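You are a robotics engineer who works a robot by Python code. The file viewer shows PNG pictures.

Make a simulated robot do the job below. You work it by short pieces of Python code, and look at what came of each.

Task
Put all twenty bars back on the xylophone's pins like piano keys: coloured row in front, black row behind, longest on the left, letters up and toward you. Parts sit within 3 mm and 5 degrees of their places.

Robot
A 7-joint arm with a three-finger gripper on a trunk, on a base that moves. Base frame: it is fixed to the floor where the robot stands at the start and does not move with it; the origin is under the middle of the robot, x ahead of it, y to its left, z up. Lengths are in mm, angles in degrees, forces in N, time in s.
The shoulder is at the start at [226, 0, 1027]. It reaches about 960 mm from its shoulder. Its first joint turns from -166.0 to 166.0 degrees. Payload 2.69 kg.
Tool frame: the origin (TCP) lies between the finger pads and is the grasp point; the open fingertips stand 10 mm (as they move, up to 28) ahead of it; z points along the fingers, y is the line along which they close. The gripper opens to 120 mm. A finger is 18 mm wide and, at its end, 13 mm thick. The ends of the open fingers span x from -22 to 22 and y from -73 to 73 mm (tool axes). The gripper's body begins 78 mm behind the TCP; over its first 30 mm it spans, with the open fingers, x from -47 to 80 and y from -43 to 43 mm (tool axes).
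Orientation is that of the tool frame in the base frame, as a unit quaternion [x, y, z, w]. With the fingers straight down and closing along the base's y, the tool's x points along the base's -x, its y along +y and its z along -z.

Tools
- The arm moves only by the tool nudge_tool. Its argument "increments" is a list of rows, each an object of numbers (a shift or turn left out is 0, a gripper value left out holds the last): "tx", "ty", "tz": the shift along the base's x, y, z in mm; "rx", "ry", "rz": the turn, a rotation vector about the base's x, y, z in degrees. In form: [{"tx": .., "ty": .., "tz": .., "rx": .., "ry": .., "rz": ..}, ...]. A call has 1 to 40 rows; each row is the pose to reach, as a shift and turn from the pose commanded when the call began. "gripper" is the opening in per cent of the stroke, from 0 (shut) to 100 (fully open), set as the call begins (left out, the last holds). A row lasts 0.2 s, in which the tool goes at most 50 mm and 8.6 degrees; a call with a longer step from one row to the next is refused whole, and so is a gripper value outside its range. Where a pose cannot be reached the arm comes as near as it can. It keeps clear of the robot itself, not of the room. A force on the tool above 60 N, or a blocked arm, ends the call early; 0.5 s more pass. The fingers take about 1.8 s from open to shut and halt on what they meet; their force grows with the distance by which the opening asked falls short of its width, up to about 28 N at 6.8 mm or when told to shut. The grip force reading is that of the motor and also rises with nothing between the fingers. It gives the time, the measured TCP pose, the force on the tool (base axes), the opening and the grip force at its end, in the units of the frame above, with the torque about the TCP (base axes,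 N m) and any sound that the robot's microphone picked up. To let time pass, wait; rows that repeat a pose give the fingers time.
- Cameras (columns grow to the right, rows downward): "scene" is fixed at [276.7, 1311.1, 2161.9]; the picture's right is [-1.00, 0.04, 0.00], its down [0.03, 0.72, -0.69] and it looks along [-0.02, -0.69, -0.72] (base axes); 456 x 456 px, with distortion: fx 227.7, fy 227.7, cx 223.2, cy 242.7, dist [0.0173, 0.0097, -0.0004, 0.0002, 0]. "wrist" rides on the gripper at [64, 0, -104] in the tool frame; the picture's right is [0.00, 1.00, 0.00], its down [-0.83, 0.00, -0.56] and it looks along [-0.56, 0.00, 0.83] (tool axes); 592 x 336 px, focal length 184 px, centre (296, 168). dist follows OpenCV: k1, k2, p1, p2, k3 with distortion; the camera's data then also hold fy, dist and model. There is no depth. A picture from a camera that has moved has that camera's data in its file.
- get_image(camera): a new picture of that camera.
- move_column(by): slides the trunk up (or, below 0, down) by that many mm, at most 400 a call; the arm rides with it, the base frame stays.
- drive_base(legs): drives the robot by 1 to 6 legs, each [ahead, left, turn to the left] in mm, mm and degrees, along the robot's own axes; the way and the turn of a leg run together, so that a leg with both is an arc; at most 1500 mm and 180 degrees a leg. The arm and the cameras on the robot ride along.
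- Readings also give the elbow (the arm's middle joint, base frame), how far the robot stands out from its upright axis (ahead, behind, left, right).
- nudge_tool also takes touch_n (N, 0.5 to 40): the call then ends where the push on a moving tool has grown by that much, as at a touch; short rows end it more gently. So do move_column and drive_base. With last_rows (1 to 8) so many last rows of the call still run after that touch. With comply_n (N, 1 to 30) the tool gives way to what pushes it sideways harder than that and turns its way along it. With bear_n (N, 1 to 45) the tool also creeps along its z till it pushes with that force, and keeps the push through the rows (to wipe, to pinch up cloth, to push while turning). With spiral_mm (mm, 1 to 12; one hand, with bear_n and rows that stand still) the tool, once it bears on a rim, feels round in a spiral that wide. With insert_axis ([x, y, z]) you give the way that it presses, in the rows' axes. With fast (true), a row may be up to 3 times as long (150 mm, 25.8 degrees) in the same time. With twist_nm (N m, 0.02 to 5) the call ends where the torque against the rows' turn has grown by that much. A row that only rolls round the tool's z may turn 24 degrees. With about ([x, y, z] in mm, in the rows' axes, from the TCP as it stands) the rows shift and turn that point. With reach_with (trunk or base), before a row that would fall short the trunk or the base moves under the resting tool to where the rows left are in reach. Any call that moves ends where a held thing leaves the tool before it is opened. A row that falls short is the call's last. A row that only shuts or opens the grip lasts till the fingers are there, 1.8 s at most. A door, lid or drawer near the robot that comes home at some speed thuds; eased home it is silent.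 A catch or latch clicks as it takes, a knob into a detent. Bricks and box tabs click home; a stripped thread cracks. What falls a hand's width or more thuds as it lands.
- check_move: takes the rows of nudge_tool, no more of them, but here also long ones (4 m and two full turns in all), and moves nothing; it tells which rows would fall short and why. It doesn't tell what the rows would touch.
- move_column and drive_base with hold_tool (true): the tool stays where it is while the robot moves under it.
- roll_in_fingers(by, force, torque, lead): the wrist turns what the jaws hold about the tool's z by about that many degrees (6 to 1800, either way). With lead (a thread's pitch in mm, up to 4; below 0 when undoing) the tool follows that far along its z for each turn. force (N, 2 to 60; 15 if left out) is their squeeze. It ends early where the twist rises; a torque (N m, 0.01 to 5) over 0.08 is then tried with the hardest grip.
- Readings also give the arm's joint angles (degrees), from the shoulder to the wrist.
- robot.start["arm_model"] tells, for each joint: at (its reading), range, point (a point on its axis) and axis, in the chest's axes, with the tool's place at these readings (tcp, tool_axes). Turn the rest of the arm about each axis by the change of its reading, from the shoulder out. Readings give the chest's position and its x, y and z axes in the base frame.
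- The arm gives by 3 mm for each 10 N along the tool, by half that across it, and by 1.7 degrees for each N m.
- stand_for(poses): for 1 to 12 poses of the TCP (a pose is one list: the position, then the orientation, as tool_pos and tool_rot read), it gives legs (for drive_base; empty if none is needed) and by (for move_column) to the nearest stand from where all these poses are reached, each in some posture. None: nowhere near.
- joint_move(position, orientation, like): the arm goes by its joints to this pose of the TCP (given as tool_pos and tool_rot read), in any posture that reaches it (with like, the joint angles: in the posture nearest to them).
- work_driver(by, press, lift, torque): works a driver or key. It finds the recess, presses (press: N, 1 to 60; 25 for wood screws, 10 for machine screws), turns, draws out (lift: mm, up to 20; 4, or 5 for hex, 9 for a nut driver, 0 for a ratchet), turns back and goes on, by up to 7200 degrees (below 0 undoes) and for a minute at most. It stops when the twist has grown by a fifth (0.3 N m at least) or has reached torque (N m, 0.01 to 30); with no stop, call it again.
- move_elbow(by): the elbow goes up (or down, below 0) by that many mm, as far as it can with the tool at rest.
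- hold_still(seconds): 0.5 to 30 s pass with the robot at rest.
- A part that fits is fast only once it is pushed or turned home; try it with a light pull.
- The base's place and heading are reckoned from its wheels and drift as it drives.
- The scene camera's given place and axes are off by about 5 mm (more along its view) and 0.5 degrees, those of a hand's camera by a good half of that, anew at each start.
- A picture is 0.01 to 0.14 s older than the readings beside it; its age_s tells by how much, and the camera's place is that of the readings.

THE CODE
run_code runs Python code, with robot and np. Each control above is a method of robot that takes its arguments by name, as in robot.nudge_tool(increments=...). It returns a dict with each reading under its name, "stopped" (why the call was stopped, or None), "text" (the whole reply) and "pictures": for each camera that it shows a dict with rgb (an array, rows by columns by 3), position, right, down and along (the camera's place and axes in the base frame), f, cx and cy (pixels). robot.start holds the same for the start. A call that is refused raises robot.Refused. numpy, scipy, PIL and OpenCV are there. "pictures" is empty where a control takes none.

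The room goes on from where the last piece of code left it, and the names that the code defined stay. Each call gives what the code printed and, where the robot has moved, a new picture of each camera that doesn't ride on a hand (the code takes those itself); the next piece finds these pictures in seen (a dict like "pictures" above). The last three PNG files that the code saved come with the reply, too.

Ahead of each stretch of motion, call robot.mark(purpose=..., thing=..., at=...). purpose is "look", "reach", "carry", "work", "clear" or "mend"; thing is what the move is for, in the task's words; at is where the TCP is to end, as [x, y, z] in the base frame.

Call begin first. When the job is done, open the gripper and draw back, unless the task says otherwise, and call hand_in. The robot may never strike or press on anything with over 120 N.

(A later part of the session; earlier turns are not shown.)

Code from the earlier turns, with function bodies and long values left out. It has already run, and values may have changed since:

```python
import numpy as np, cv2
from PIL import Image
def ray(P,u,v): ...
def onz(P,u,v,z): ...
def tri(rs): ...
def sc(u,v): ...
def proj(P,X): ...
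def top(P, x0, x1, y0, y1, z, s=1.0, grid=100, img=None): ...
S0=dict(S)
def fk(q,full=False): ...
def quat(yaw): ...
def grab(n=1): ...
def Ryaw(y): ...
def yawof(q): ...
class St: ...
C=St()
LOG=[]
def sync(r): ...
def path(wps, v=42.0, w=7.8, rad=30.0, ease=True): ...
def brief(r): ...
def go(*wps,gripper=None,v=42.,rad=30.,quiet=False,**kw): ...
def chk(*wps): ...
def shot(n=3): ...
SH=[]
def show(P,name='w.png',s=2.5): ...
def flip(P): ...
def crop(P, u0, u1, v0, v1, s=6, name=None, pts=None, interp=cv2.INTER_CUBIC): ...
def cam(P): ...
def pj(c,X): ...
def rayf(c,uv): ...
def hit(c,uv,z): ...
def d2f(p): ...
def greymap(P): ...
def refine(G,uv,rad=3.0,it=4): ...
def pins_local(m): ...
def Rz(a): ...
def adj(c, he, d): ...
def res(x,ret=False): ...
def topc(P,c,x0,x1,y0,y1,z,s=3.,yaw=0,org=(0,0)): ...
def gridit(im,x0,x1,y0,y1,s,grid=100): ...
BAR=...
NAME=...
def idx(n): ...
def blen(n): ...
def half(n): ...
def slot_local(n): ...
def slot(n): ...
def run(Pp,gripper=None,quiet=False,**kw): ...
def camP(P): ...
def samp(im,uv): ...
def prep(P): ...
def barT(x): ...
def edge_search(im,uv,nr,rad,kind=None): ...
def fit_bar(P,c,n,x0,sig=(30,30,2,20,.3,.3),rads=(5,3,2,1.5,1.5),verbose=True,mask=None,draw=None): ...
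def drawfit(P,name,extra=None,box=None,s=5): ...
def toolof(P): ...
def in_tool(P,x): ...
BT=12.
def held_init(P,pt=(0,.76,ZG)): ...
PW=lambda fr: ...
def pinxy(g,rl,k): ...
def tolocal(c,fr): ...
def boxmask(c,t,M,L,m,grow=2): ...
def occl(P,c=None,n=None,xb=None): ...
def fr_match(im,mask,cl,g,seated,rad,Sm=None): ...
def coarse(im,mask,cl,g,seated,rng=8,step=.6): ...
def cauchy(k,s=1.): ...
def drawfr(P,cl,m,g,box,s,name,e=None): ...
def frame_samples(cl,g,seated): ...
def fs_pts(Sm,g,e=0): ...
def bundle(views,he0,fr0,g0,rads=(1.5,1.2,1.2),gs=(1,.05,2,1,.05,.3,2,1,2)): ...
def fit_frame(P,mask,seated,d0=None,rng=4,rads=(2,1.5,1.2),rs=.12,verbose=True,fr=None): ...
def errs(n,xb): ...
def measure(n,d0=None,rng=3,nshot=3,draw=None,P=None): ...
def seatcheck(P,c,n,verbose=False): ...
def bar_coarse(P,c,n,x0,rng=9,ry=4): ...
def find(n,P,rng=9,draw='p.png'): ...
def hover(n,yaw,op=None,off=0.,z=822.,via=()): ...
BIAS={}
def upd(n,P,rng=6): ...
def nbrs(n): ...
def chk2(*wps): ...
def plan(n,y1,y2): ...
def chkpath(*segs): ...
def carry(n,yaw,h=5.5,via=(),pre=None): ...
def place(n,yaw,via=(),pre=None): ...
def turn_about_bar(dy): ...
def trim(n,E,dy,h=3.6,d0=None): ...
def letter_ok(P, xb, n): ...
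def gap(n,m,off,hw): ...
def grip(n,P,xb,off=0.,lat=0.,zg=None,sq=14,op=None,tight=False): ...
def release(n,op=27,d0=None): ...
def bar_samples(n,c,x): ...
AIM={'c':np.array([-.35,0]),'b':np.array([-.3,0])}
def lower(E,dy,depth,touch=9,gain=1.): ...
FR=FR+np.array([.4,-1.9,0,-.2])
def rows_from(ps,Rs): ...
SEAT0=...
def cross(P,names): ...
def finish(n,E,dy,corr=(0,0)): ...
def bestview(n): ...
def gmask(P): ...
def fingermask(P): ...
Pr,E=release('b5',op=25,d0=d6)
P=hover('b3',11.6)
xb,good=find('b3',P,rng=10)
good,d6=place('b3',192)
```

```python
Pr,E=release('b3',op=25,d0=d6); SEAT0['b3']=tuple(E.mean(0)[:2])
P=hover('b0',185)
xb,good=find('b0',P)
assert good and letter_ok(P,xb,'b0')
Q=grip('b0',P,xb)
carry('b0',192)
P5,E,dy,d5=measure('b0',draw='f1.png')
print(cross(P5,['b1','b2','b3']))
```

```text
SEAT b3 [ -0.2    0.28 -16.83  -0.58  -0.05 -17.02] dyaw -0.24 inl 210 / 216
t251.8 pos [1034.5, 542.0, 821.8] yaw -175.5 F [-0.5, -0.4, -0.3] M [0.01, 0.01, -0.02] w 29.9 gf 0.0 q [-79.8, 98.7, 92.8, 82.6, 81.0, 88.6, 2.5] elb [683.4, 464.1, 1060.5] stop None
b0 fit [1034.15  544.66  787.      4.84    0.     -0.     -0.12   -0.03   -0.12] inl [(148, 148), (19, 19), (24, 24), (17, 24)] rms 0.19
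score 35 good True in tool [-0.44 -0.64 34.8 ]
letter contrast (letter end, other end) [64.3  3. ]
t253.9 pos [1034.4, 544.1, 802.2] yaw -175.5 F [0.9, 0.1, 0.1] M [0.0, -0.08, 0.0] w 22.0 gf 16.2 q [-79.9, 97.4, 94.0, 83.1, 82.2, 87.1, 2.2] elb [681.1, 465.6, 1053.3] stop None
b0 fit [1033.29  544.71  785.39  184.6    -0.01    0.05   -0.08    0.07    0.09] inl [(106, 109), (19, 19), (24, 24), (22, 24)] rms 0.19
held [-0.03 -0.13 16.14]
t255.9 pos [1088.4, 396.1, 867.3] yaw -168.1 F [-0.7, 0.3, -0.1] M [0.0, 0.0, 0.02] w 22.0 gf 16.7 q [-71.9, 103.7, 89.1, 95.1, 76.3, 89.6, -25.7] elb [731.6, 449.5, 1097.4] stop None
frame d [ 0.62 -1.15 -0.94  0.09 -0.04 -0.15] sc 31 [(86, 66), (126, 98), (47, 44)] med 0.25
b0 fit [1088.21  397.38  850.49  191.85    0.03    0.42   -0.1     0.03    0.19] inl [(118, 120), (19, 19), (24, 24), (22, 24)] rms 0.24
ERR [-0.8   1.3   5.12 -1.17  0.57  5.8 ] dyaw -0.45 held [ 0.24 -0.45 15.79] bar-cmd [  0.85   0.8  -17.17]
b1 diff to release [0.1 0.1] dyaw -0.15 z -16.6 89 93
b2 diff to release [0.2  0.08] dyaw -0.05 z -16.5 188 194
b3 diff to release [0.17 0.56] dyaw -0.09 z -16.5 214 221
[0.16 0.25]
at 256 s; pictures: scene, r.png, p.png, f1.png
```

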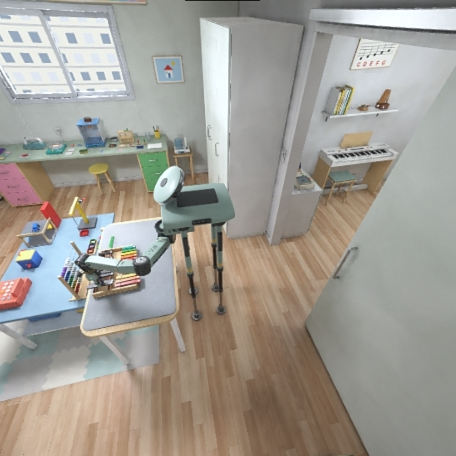

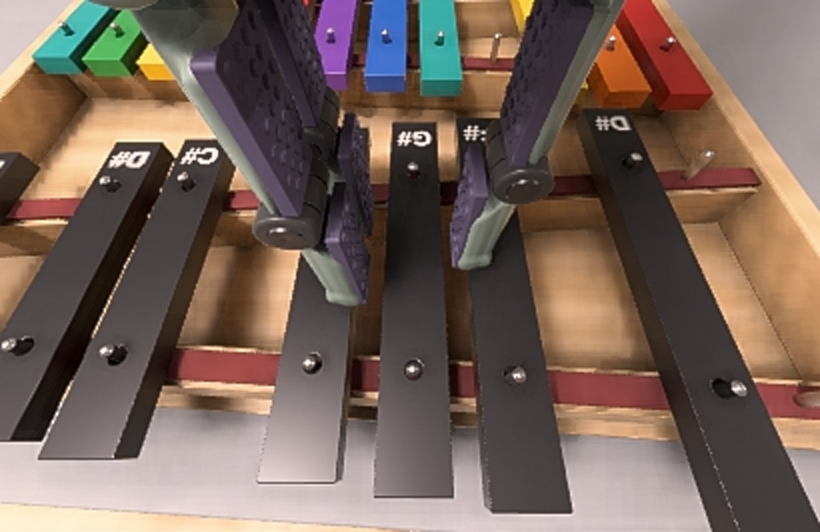

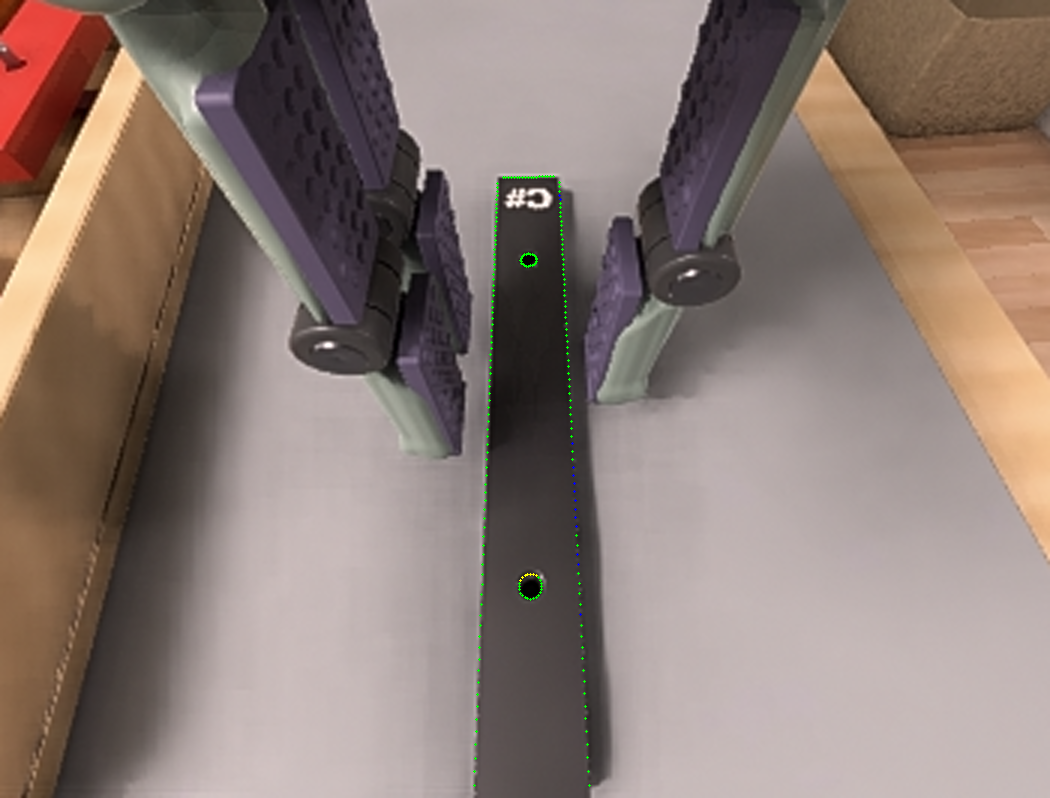

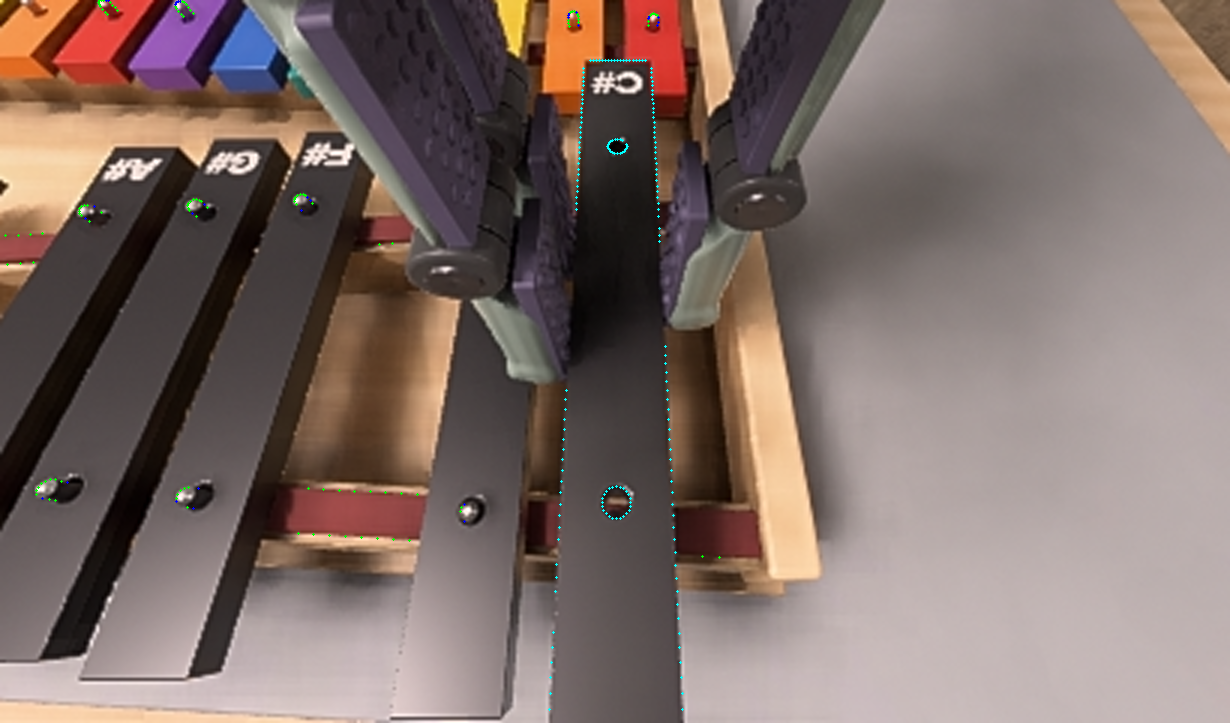

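```python
AIM['b']=np.array([-.1,0])
good,d6=finish('b0',E,dy,corr=(0,.15)); print(good)
assert good
Pr,E=release('b0',op=25,d0=d6); SEAT0['b0']=tuple(E.mean(0)[:2])
P=hover('c3',98.4)
xb,good=find('c3',P); letter_ok(P,xb,'c3')
```

```text
t257.3 pos [1088.0, 395.8, 853.2] yaw -167.6 F [-0.4, 0.9, 0.1] M [0.02, -0.04, 0.01] w 22.0 gf 16.5 q [-71.7, 102.8, 90.3, 95.6, 77.3, 88.5, -26.6] elb [730.6, 452.3, 1089.7] stop None
frame d [ 0.4  -1.95 -0.63  0.08  0.   -0.05] sc 33 [(62, 51), (104, 84), (53, 50)] med 0.22
b0 fit [1089.18  396.21  835.51  192.31    0.1     0.12    0.01    0.24    0.13] inl [(116, 118), (19, 19), (22, 24), (15, 15)] rms 0.24
ERR [-0.17 -0.44 -9.62 -0.52 -0.42 -9.43] dyaw 0.01 held [-0.2  -0.34 16.69] bar-cmd [  1.1    0.04 -17.3 ]
True
SEAT b0 [  0.55  -0.5  -16.42   0.2   -0.33 -15.93] dyaw 0.10 inl 211 / 213
t261.4 pos [1175.0, -73.1, 821.7] yaw 98.0 F [1.0, -0.3, 0.3] M [0.0, 0.03, 0.01] w 29.6 gf 0.3 q [-16.1, 98.6, 92.1, 88.6, 81.3, 88.3, 19.3] elb [975.9, 234.2, 1060.6] stop None
c3 fit [1173.26  -69.41  786.06  -81.53    0.     -0.09   -0.09   -0.08    0.15] inl [(146, 146), (38, 38), (24, 24), (24, 24)] rms 0.20
score 37 good True in tool [-2.52  0.15 34.28]
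letter contrast (letter end, other end) [46.6 11.2]
at 261 s; pictures: scene, f1.png, r.png, p.png
```

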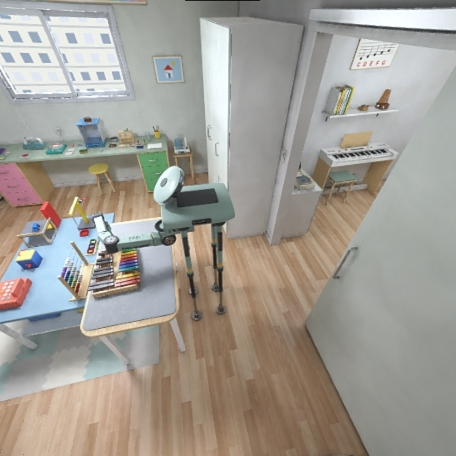

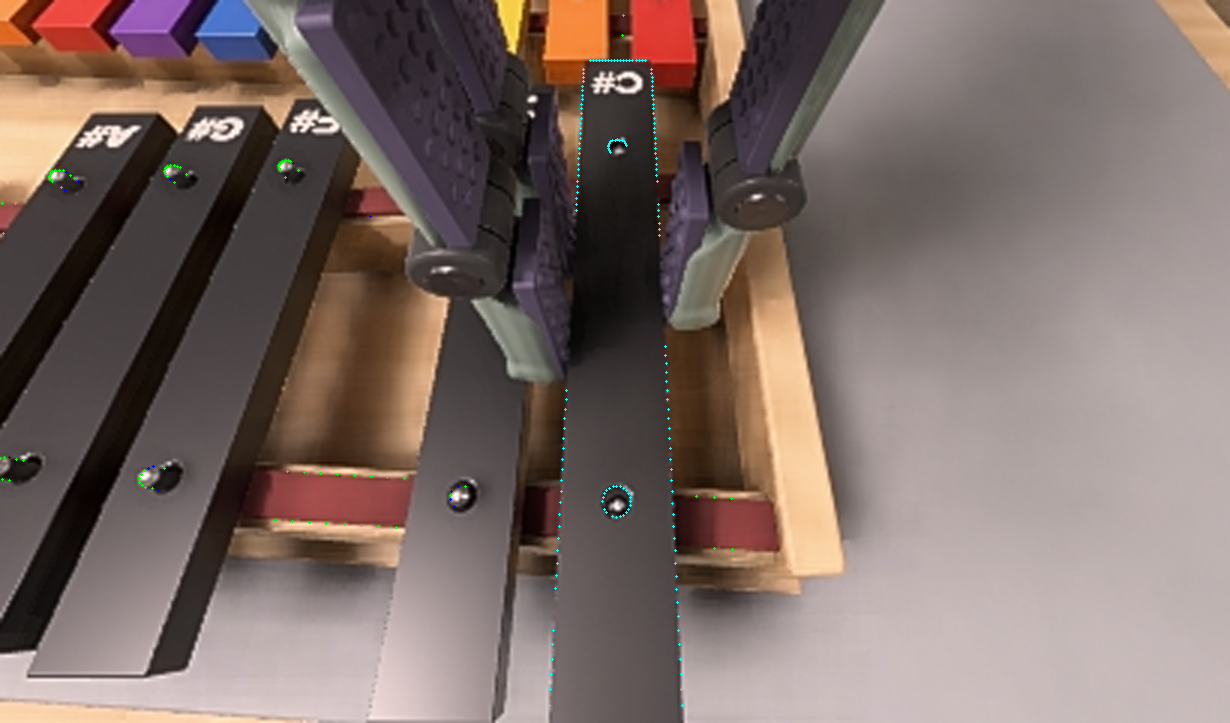

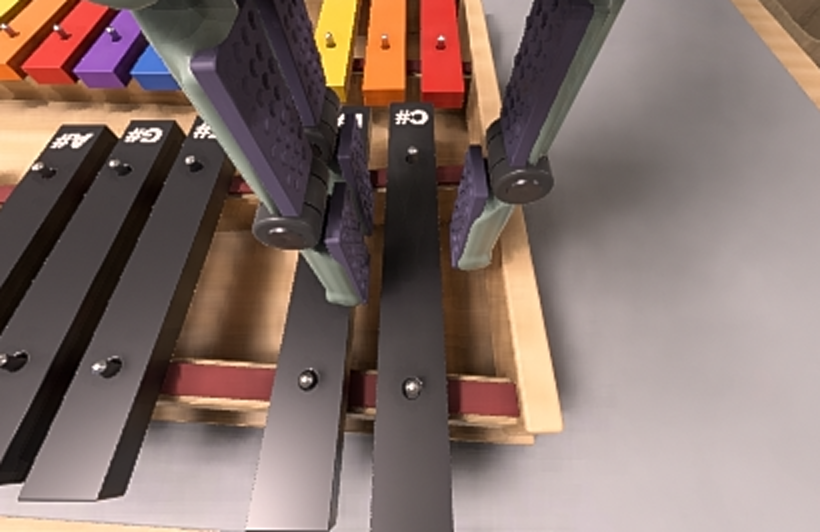

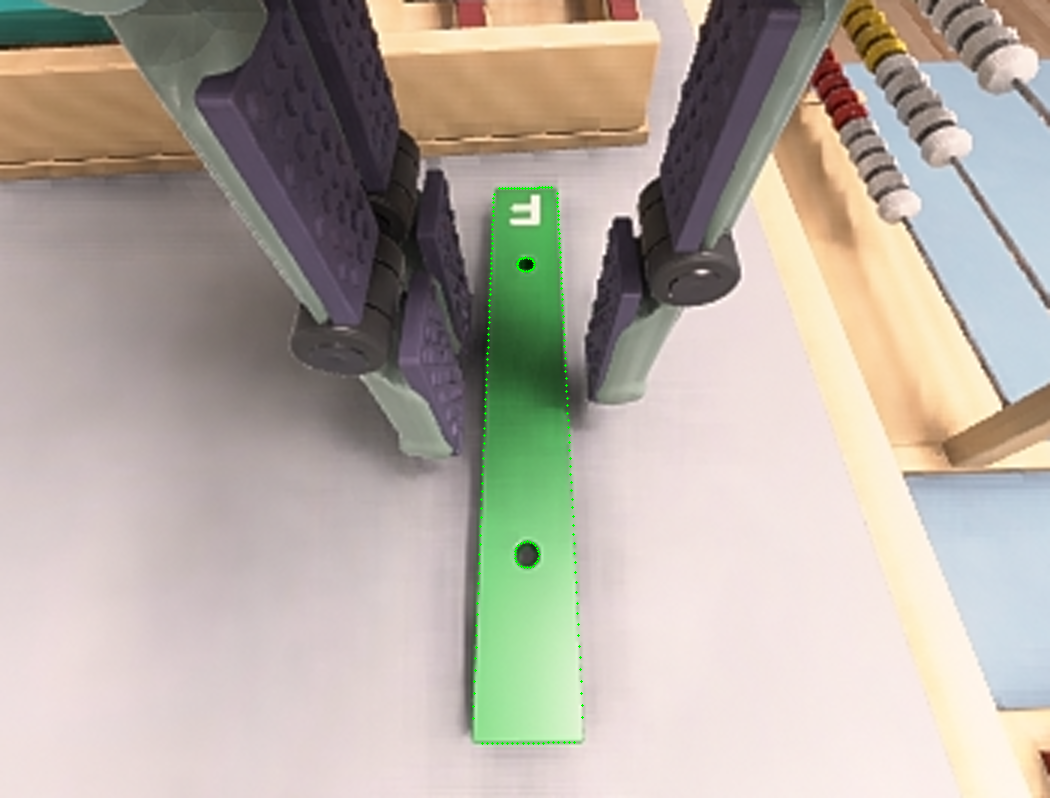

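```python
assert good
Q=grip('c3',P,xb)
BIAS[1]=np.array([-1.9,-.3,1.2])
carry('c3',192)
P5,E,dy,d5=measure('c3',draw='f1.png')
cr=cross(P5,['c0','c1','c2','c4','c5','c6']); print(cr)
```

```text
t263.5 pos [1173.1, -69.2, 804.5] yaw 98.4 F [-0.7, 0.6, -0.3] M [-0.01, 0.01, 0.05] w 21.9 gf 16.1 q [-16.5, 97.4, 93.4, 89.3, 82.6, 86.9, 18.6] elb [978.4, 231.4, 1054.2] stop None
c3 fit [1173.78  -70.07  786.38   98.61   -0.      0.01   -0.1     0.1     0.17] inl [(110, 110), (38, 38), (24, 24), (24, 24)] rms 0.20
held [ 0.53 -0.13 16.26]
t267.1 pos [930.6, 278.7, 868.3] yaw -168.1 F [1.4, -0.5, -0.7] M [0.03, 0.03, -0.01] w 21.9 gf 15.9 q [-90.7, 105.5, 79.0, 133.6, 71.4, 87.0, -46.4] elb [616.6, 453.3, 1114.3] stop None
frame d [-0.05 -1.54 -0.48  0.01 -0.03  0.01] sc 36 [(56, 49), (141, 113), (2, 1)] med 0.21
c3 fit [932.05 279.72 851.13 191.92   0.01   0.31  -0.07   0.01   0.13] inl [(109, 109), (38, 38), (23, 24), (24, 24)] rms 0.20
ERR [-2.37 -0.51  5.87 -2.35 -1.05  6.32] dyaw -0.37 held [ 0.65 -0.11 16.11] bar-cmd [  0.18  -0.74 -16.86]
c0 diff to release [0.1  0.31] dyaw -0.38 z -16.5 187 215
c1 diff to release [-0.02 -0.18] dyaw 0.57 z -16.6 175 178
c2 diff to release [-0.03 -0.24] dyaw 0.18 z -16.5 74 77
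c4 diff to release [-0.02 -0.23] dyaw 0.10 z -16.5 76 76
c5 diff to release [ 0.41 -0.16] dyaw 0.13 z -16.5 130 131
c6 diff to release [0.57 0.17] dyaw 0.13 z -16.5 189 197
[ 0.17 -0.06]
at 267 s; pictures: scene, f1.png
```

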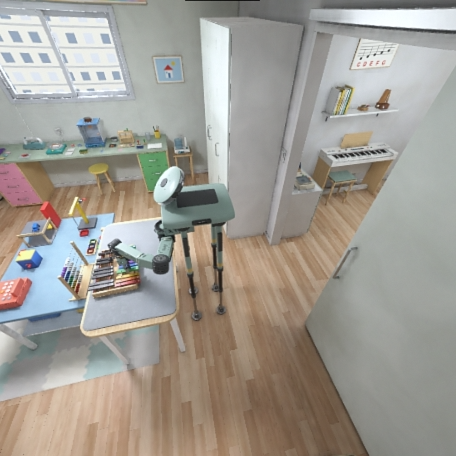

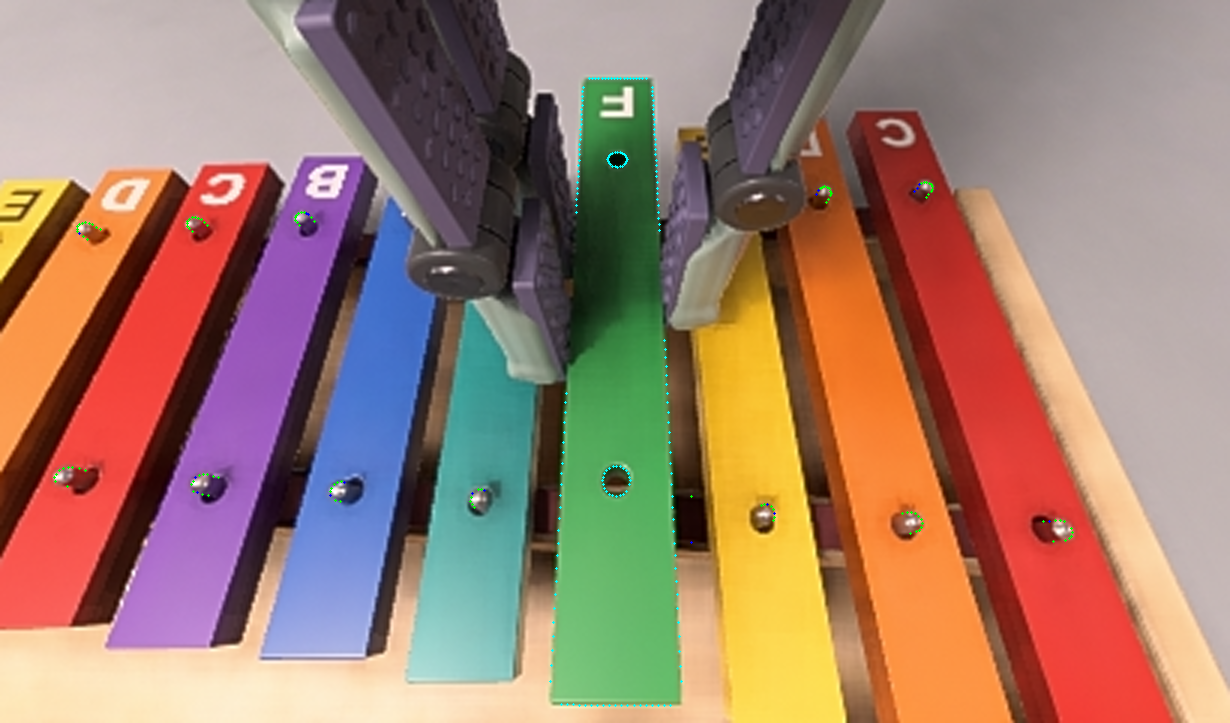

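```python
good,d6=finish('c3',E,dy,corr=(.1,0)); print(good)
```

```text
frame d [-1.42 -0.02 -0.89  0.04  0.   -0.18] sc 33 [(55, 46), (141, 111), (1, 1)] med 0.26
c3 fit [933.82 280.4  849.45 192.4    0.02   0.47  -0.06   0.1    0.12] inl [(109, 109), (38, 38), (24, 24), (24, 24)] rms 0.18
ERR [-0.47 -0.56  4.07 -0.45 -0.41  4.76] dyaw 0.11 held [ 0.51 -0.4  16.15] bar-cmd [  0.33  -1.08 -16.05]
t269.0 pos [934.1, 280.6, 851.3] yaw -167.6 F [-0.1, 0.0, 0.2] M [-0.02, 0.0, 0.02] w 21.9 gf 16.2 q [-90.3, 104.7, 81.7, 134.0, 73.9, 85.6, -47.1] elb [618.3, 456.8, 1103.0] stop None
frame d [ 0.37 -0.86  0.01  0.14 -0.03 -0.13] sc 36 [(53, 41), (126, 94), (2, 1)] med 0.24
c3 fit [933.77 281.16 834.29 192.35  -0.01   0.31  -0.05   0.04   0.23] inl [(109, 109), (38, 38), (24, 24), (12, 16)] rms 0.19
ERR [ -0.39   0.23 -10.97  -0.37   0.32 -10.52] dyaw 0.06 held [ 0.7  -0.54 16.23] bar-cmd [  0.21  -0.68 -17.04]
True
at 269 s; pictures: scene, f1.png
```

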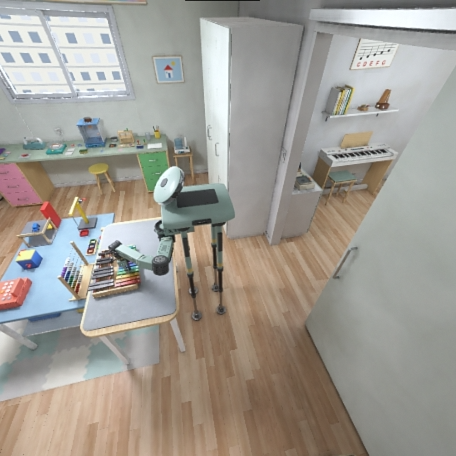

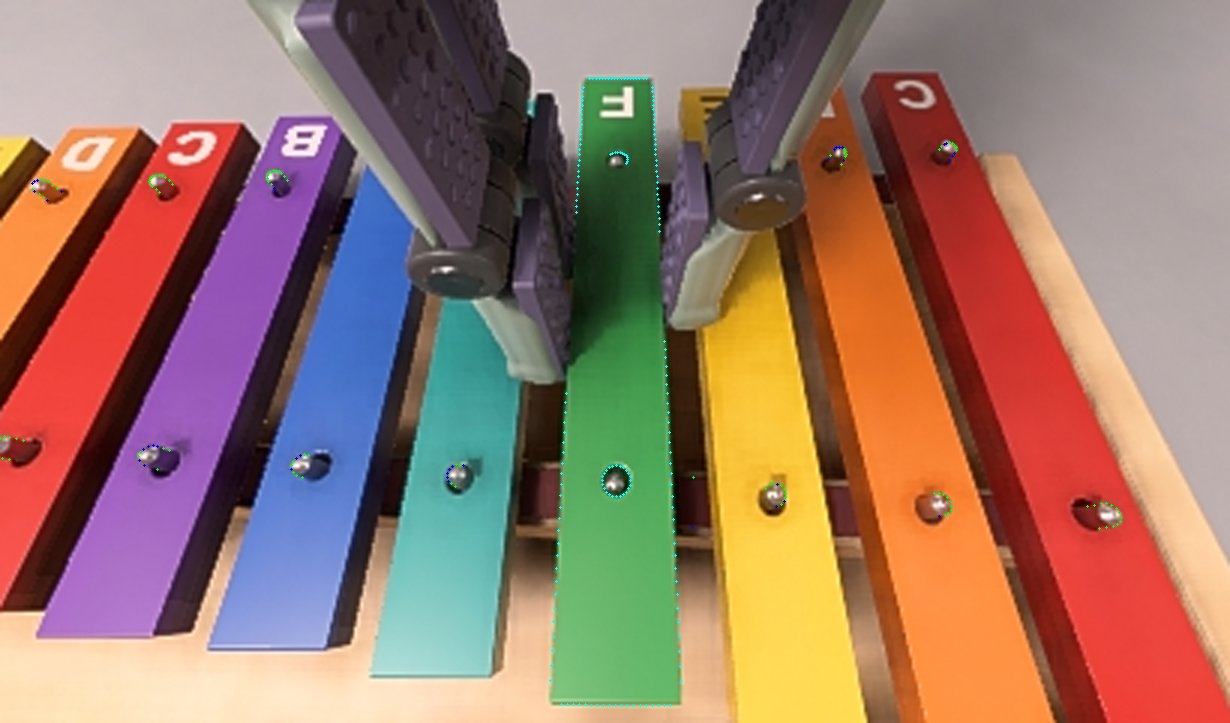

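```python
Pr,E=release('c3',op=25,d0=d6)
wp=[(1070,230,1030,C.yaw)]
print(chkpath([(C.p[0],C.p[1],885,C.yaw)],wp))
robot.mark(purpose="clear",thing="xylophone",at=[1070,230,1030])
go((C.p[0],C.p[1],885,C.yaw))
go(*wp,gripper=100)
PF=shot(5)
Image.fromarray(PF['rgb']).resize((1480,840),Image.BICUBIC).save('w.png')
print(C.r['text'])
```

```text
SEAT c3 [  0.04  -0.04 -16.53   0.05  -0.78 -15.82] dyaw -0.50 inl 225 / 227
every row is in reach
t270.6 pos [932.6, 280.4, 886.8] yaw -167.6 F [-0.1, -0.2, 0.1] M [-0.03, -0.02, 0.01] w 29.5 gf 0.0 q [-90.9, 106.7, 76.6, 132.3, 69.0, 88.3, -46.0] elb [615.1, 455.5, 1121.3] stop None
t272.5 pos [1070.1, 232.0, 1031.3] yaw -167.4 F [-0.4, 0.1, 0.2] M [-0.02, -0.01, 0.01] w 120.0 gf 0.0 q [-63.8, 115.7, 71.5, 100.6, 60.5, 101.6, -47.2] elb [766.3, 406.8, 1177.8] stop None
time: 272.5
tool_pos: [1070.1, 232.0, 1031.3]
tool_rot: [0.994, 0.11, -0.001, 0.001]
contact_force: [-0.4, 0.1, 0.2]
moment: [-0.02, -0.01, 0.01]
gripper_width: 120.0
grip_force: 0.0
joint angles: [-63.8, 115.7, 71.5, 100.6, 60.5, 101.6, -47.2]
elbow: [766.3, 406.8, 1177.8]
joints allow a turn about the tool's z of: [220.0, -130.0]
trunk travel left (down, up): [-587.0, 26.0]
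robot x, y, heading: [418.0, 68.5, 9.6]
stands out: [756.0, 306.0, 347.0, 306.0]
chest position: [544.0, 92.9, 1010.4]
chest axes: [[0.9863, 0.1647, 0.0001], [-0.1647, 0.9863, -0.0001], [-0.0001, 0.0001, 1.0]]
at 272 s; pictures: scene, r.png, w.png
```

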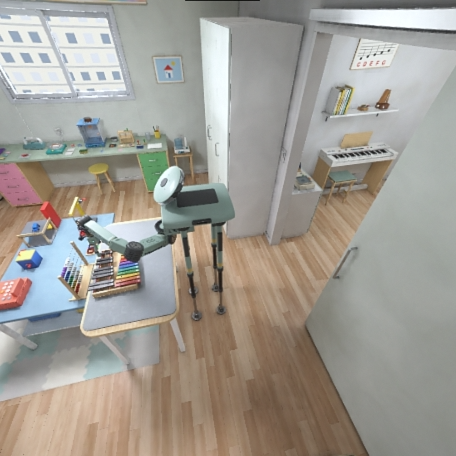

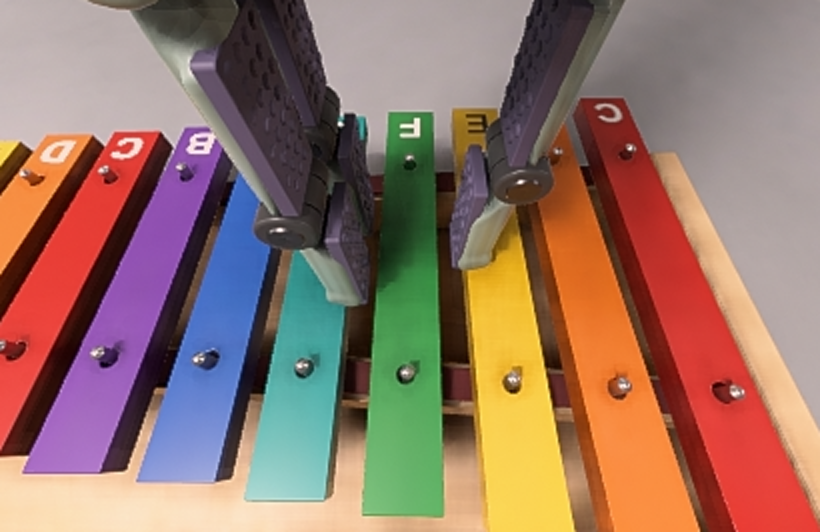

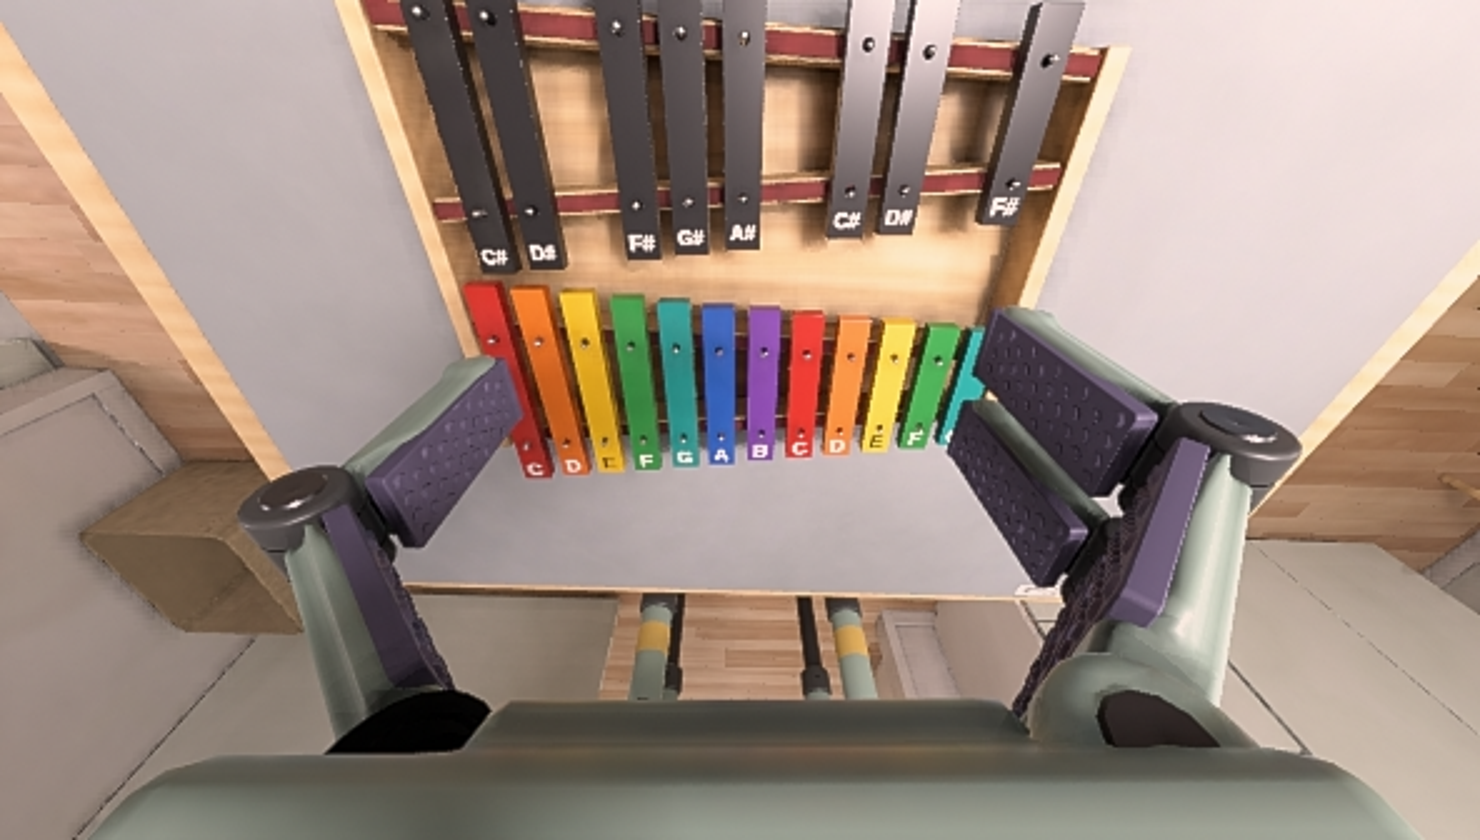

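```python
mk=np.zeros((336,592),np.uint8); mk[:58]=1
for poly in ([(975,300),(1050,305),(1310,410),(1310,720),(1010,720),(940,440)],[(480,355),(525,370),(525,440),(420,550),(490,720),(230,720),(230,480)]):
    cv2.fillPoly(mk,[np.array([(591-u/2.5,335-v/2.5) for u,v in poly],np.int32)],1)
mk=mk>0; cF=camP(PF); rows=[]
for n in sorted(NAME,key=lambda n:(n[0]!='c',idx(n))):
    s=slot(n); x_=fit_bar(PF,cF,n,(s[0],s[1],FR[2]-16.4+BT,FR[3]),sig=(10,10,1.5,5,.3,.3),rads=(3,2,1.5,1.2),verbose=False,mask=mk)
    E_,dy_=errs(n,x_); rows.append((n,*E_.mean(0),dy_))
A=np.array([r[1:] for r in rows]); med=np.median(A,0); print('common offset',med)
for r_,a in zip(rows,A): print(r_[0],np.round(a-med*[1,1,1,0],2))
print([l for t in LOG for l in t.split('\n') if any(k in l.lower() for k in('sound','thud','click','heard','stopped'))])
Image.fromarray(topc(PF,cF,-110,260,-230,230,828.6,2.6,yaw=FR[3],org=FR[:2])).save('t1.png')
Sn=robot.get_image(camera='scene')['pictures']['scene']
Image.fromarray(np.hstack([cv2.resize(Q_['rgb'][180:370,0:210],None,fx=3.5,fy=3.5,interpolation=cv2.INTER_CUBIC) for Q_ in (S0,Sn)])).save('s.png')
```

```text
common offset [  0.85  -0.76 -16.26   0.2 ]
c0 [ 0.92  1.56 -0.31  1.27]
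c1 [ 0.12 -0.53 -0.09  0.68]
c2 [ 0.13  0.05 -0.13  0.24]
c3 [ 0.06 -0.5   0.03 -0.33]
c4 [ 0.49 -0.83  0.73  0.21]
c5 [-0.67  0.32  0.2   0.09]
c6 [ 1.25 -0.33  0.16  0.33]
c7 [ 0.65 -0.52 -0.06  1.07]
c8 [-0.29 -0.05 -0.03  0.38]
c9 [ 0.5  -0.22  0.19  0.19]
c10 [ 0.8  -0.19  0.21 -0.39]
c11 [ 1.11  0.76 -0.17 -0.15]
b0 [-1.53 -0.23 -0.38  0.23]
b1 [-1.44 -0.34 -0.72 -0.07]
b2 [-2.05  0.21 -1.77  0.04]
b3 [-1.14  0.34  0.13  0.01]
b4 [-1.41  0.11 -0.9   0.03]
b5 [-0.06  0.05  0.6   0.21]
b6 [-1.07  0.09  0.34  0.05]
b7 [-0.88  0.99  0.25  0.52]
["stopped in row 13: the force on the tool changed by as much as was asked; the commanded pose now lies on the row's line, as far along as the tool got", "stopped in row 4: the force on the tool changed by as much as was asked; the commanded pose now lies on the row's line, as far along as the tool got"]
at 272 s; pictures: t1.png, s.png
```

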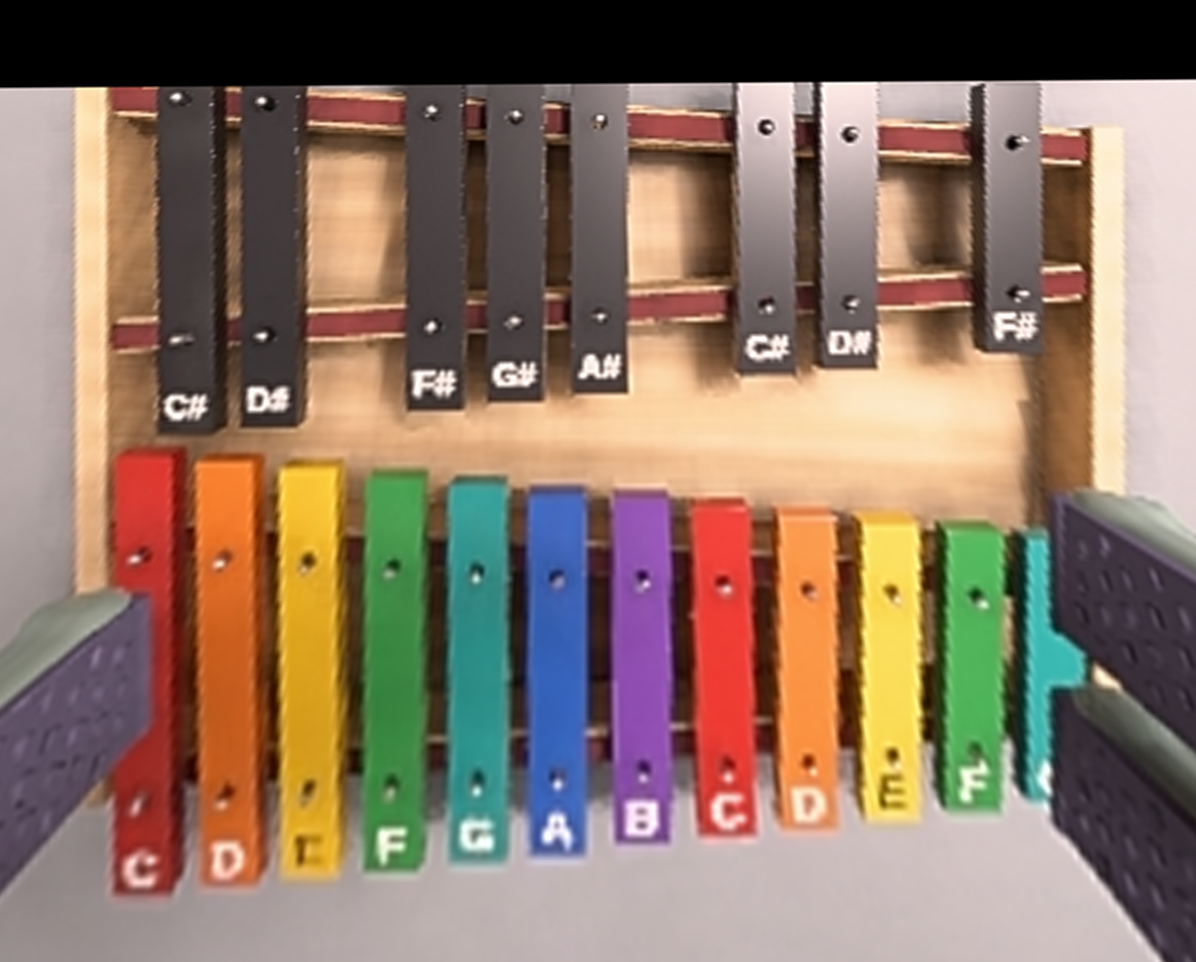

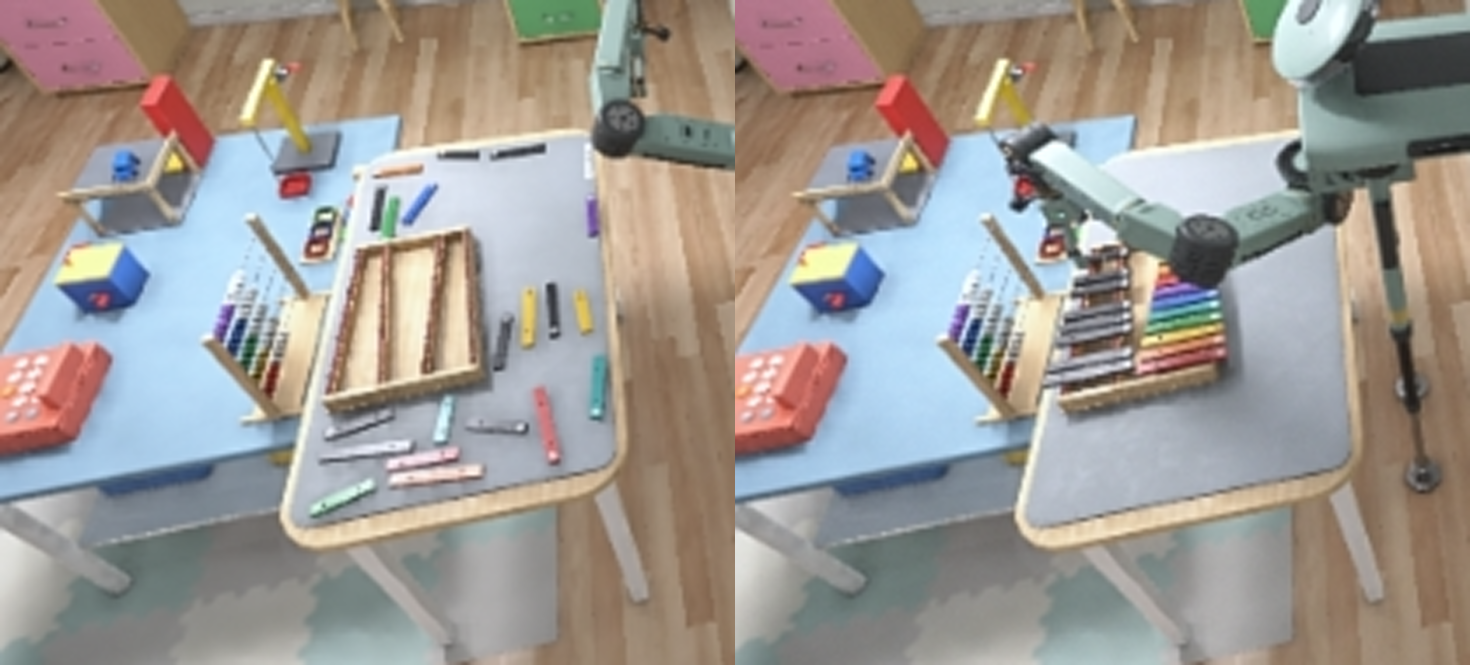

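Request:
hand_in()

```text
Handed in.
```

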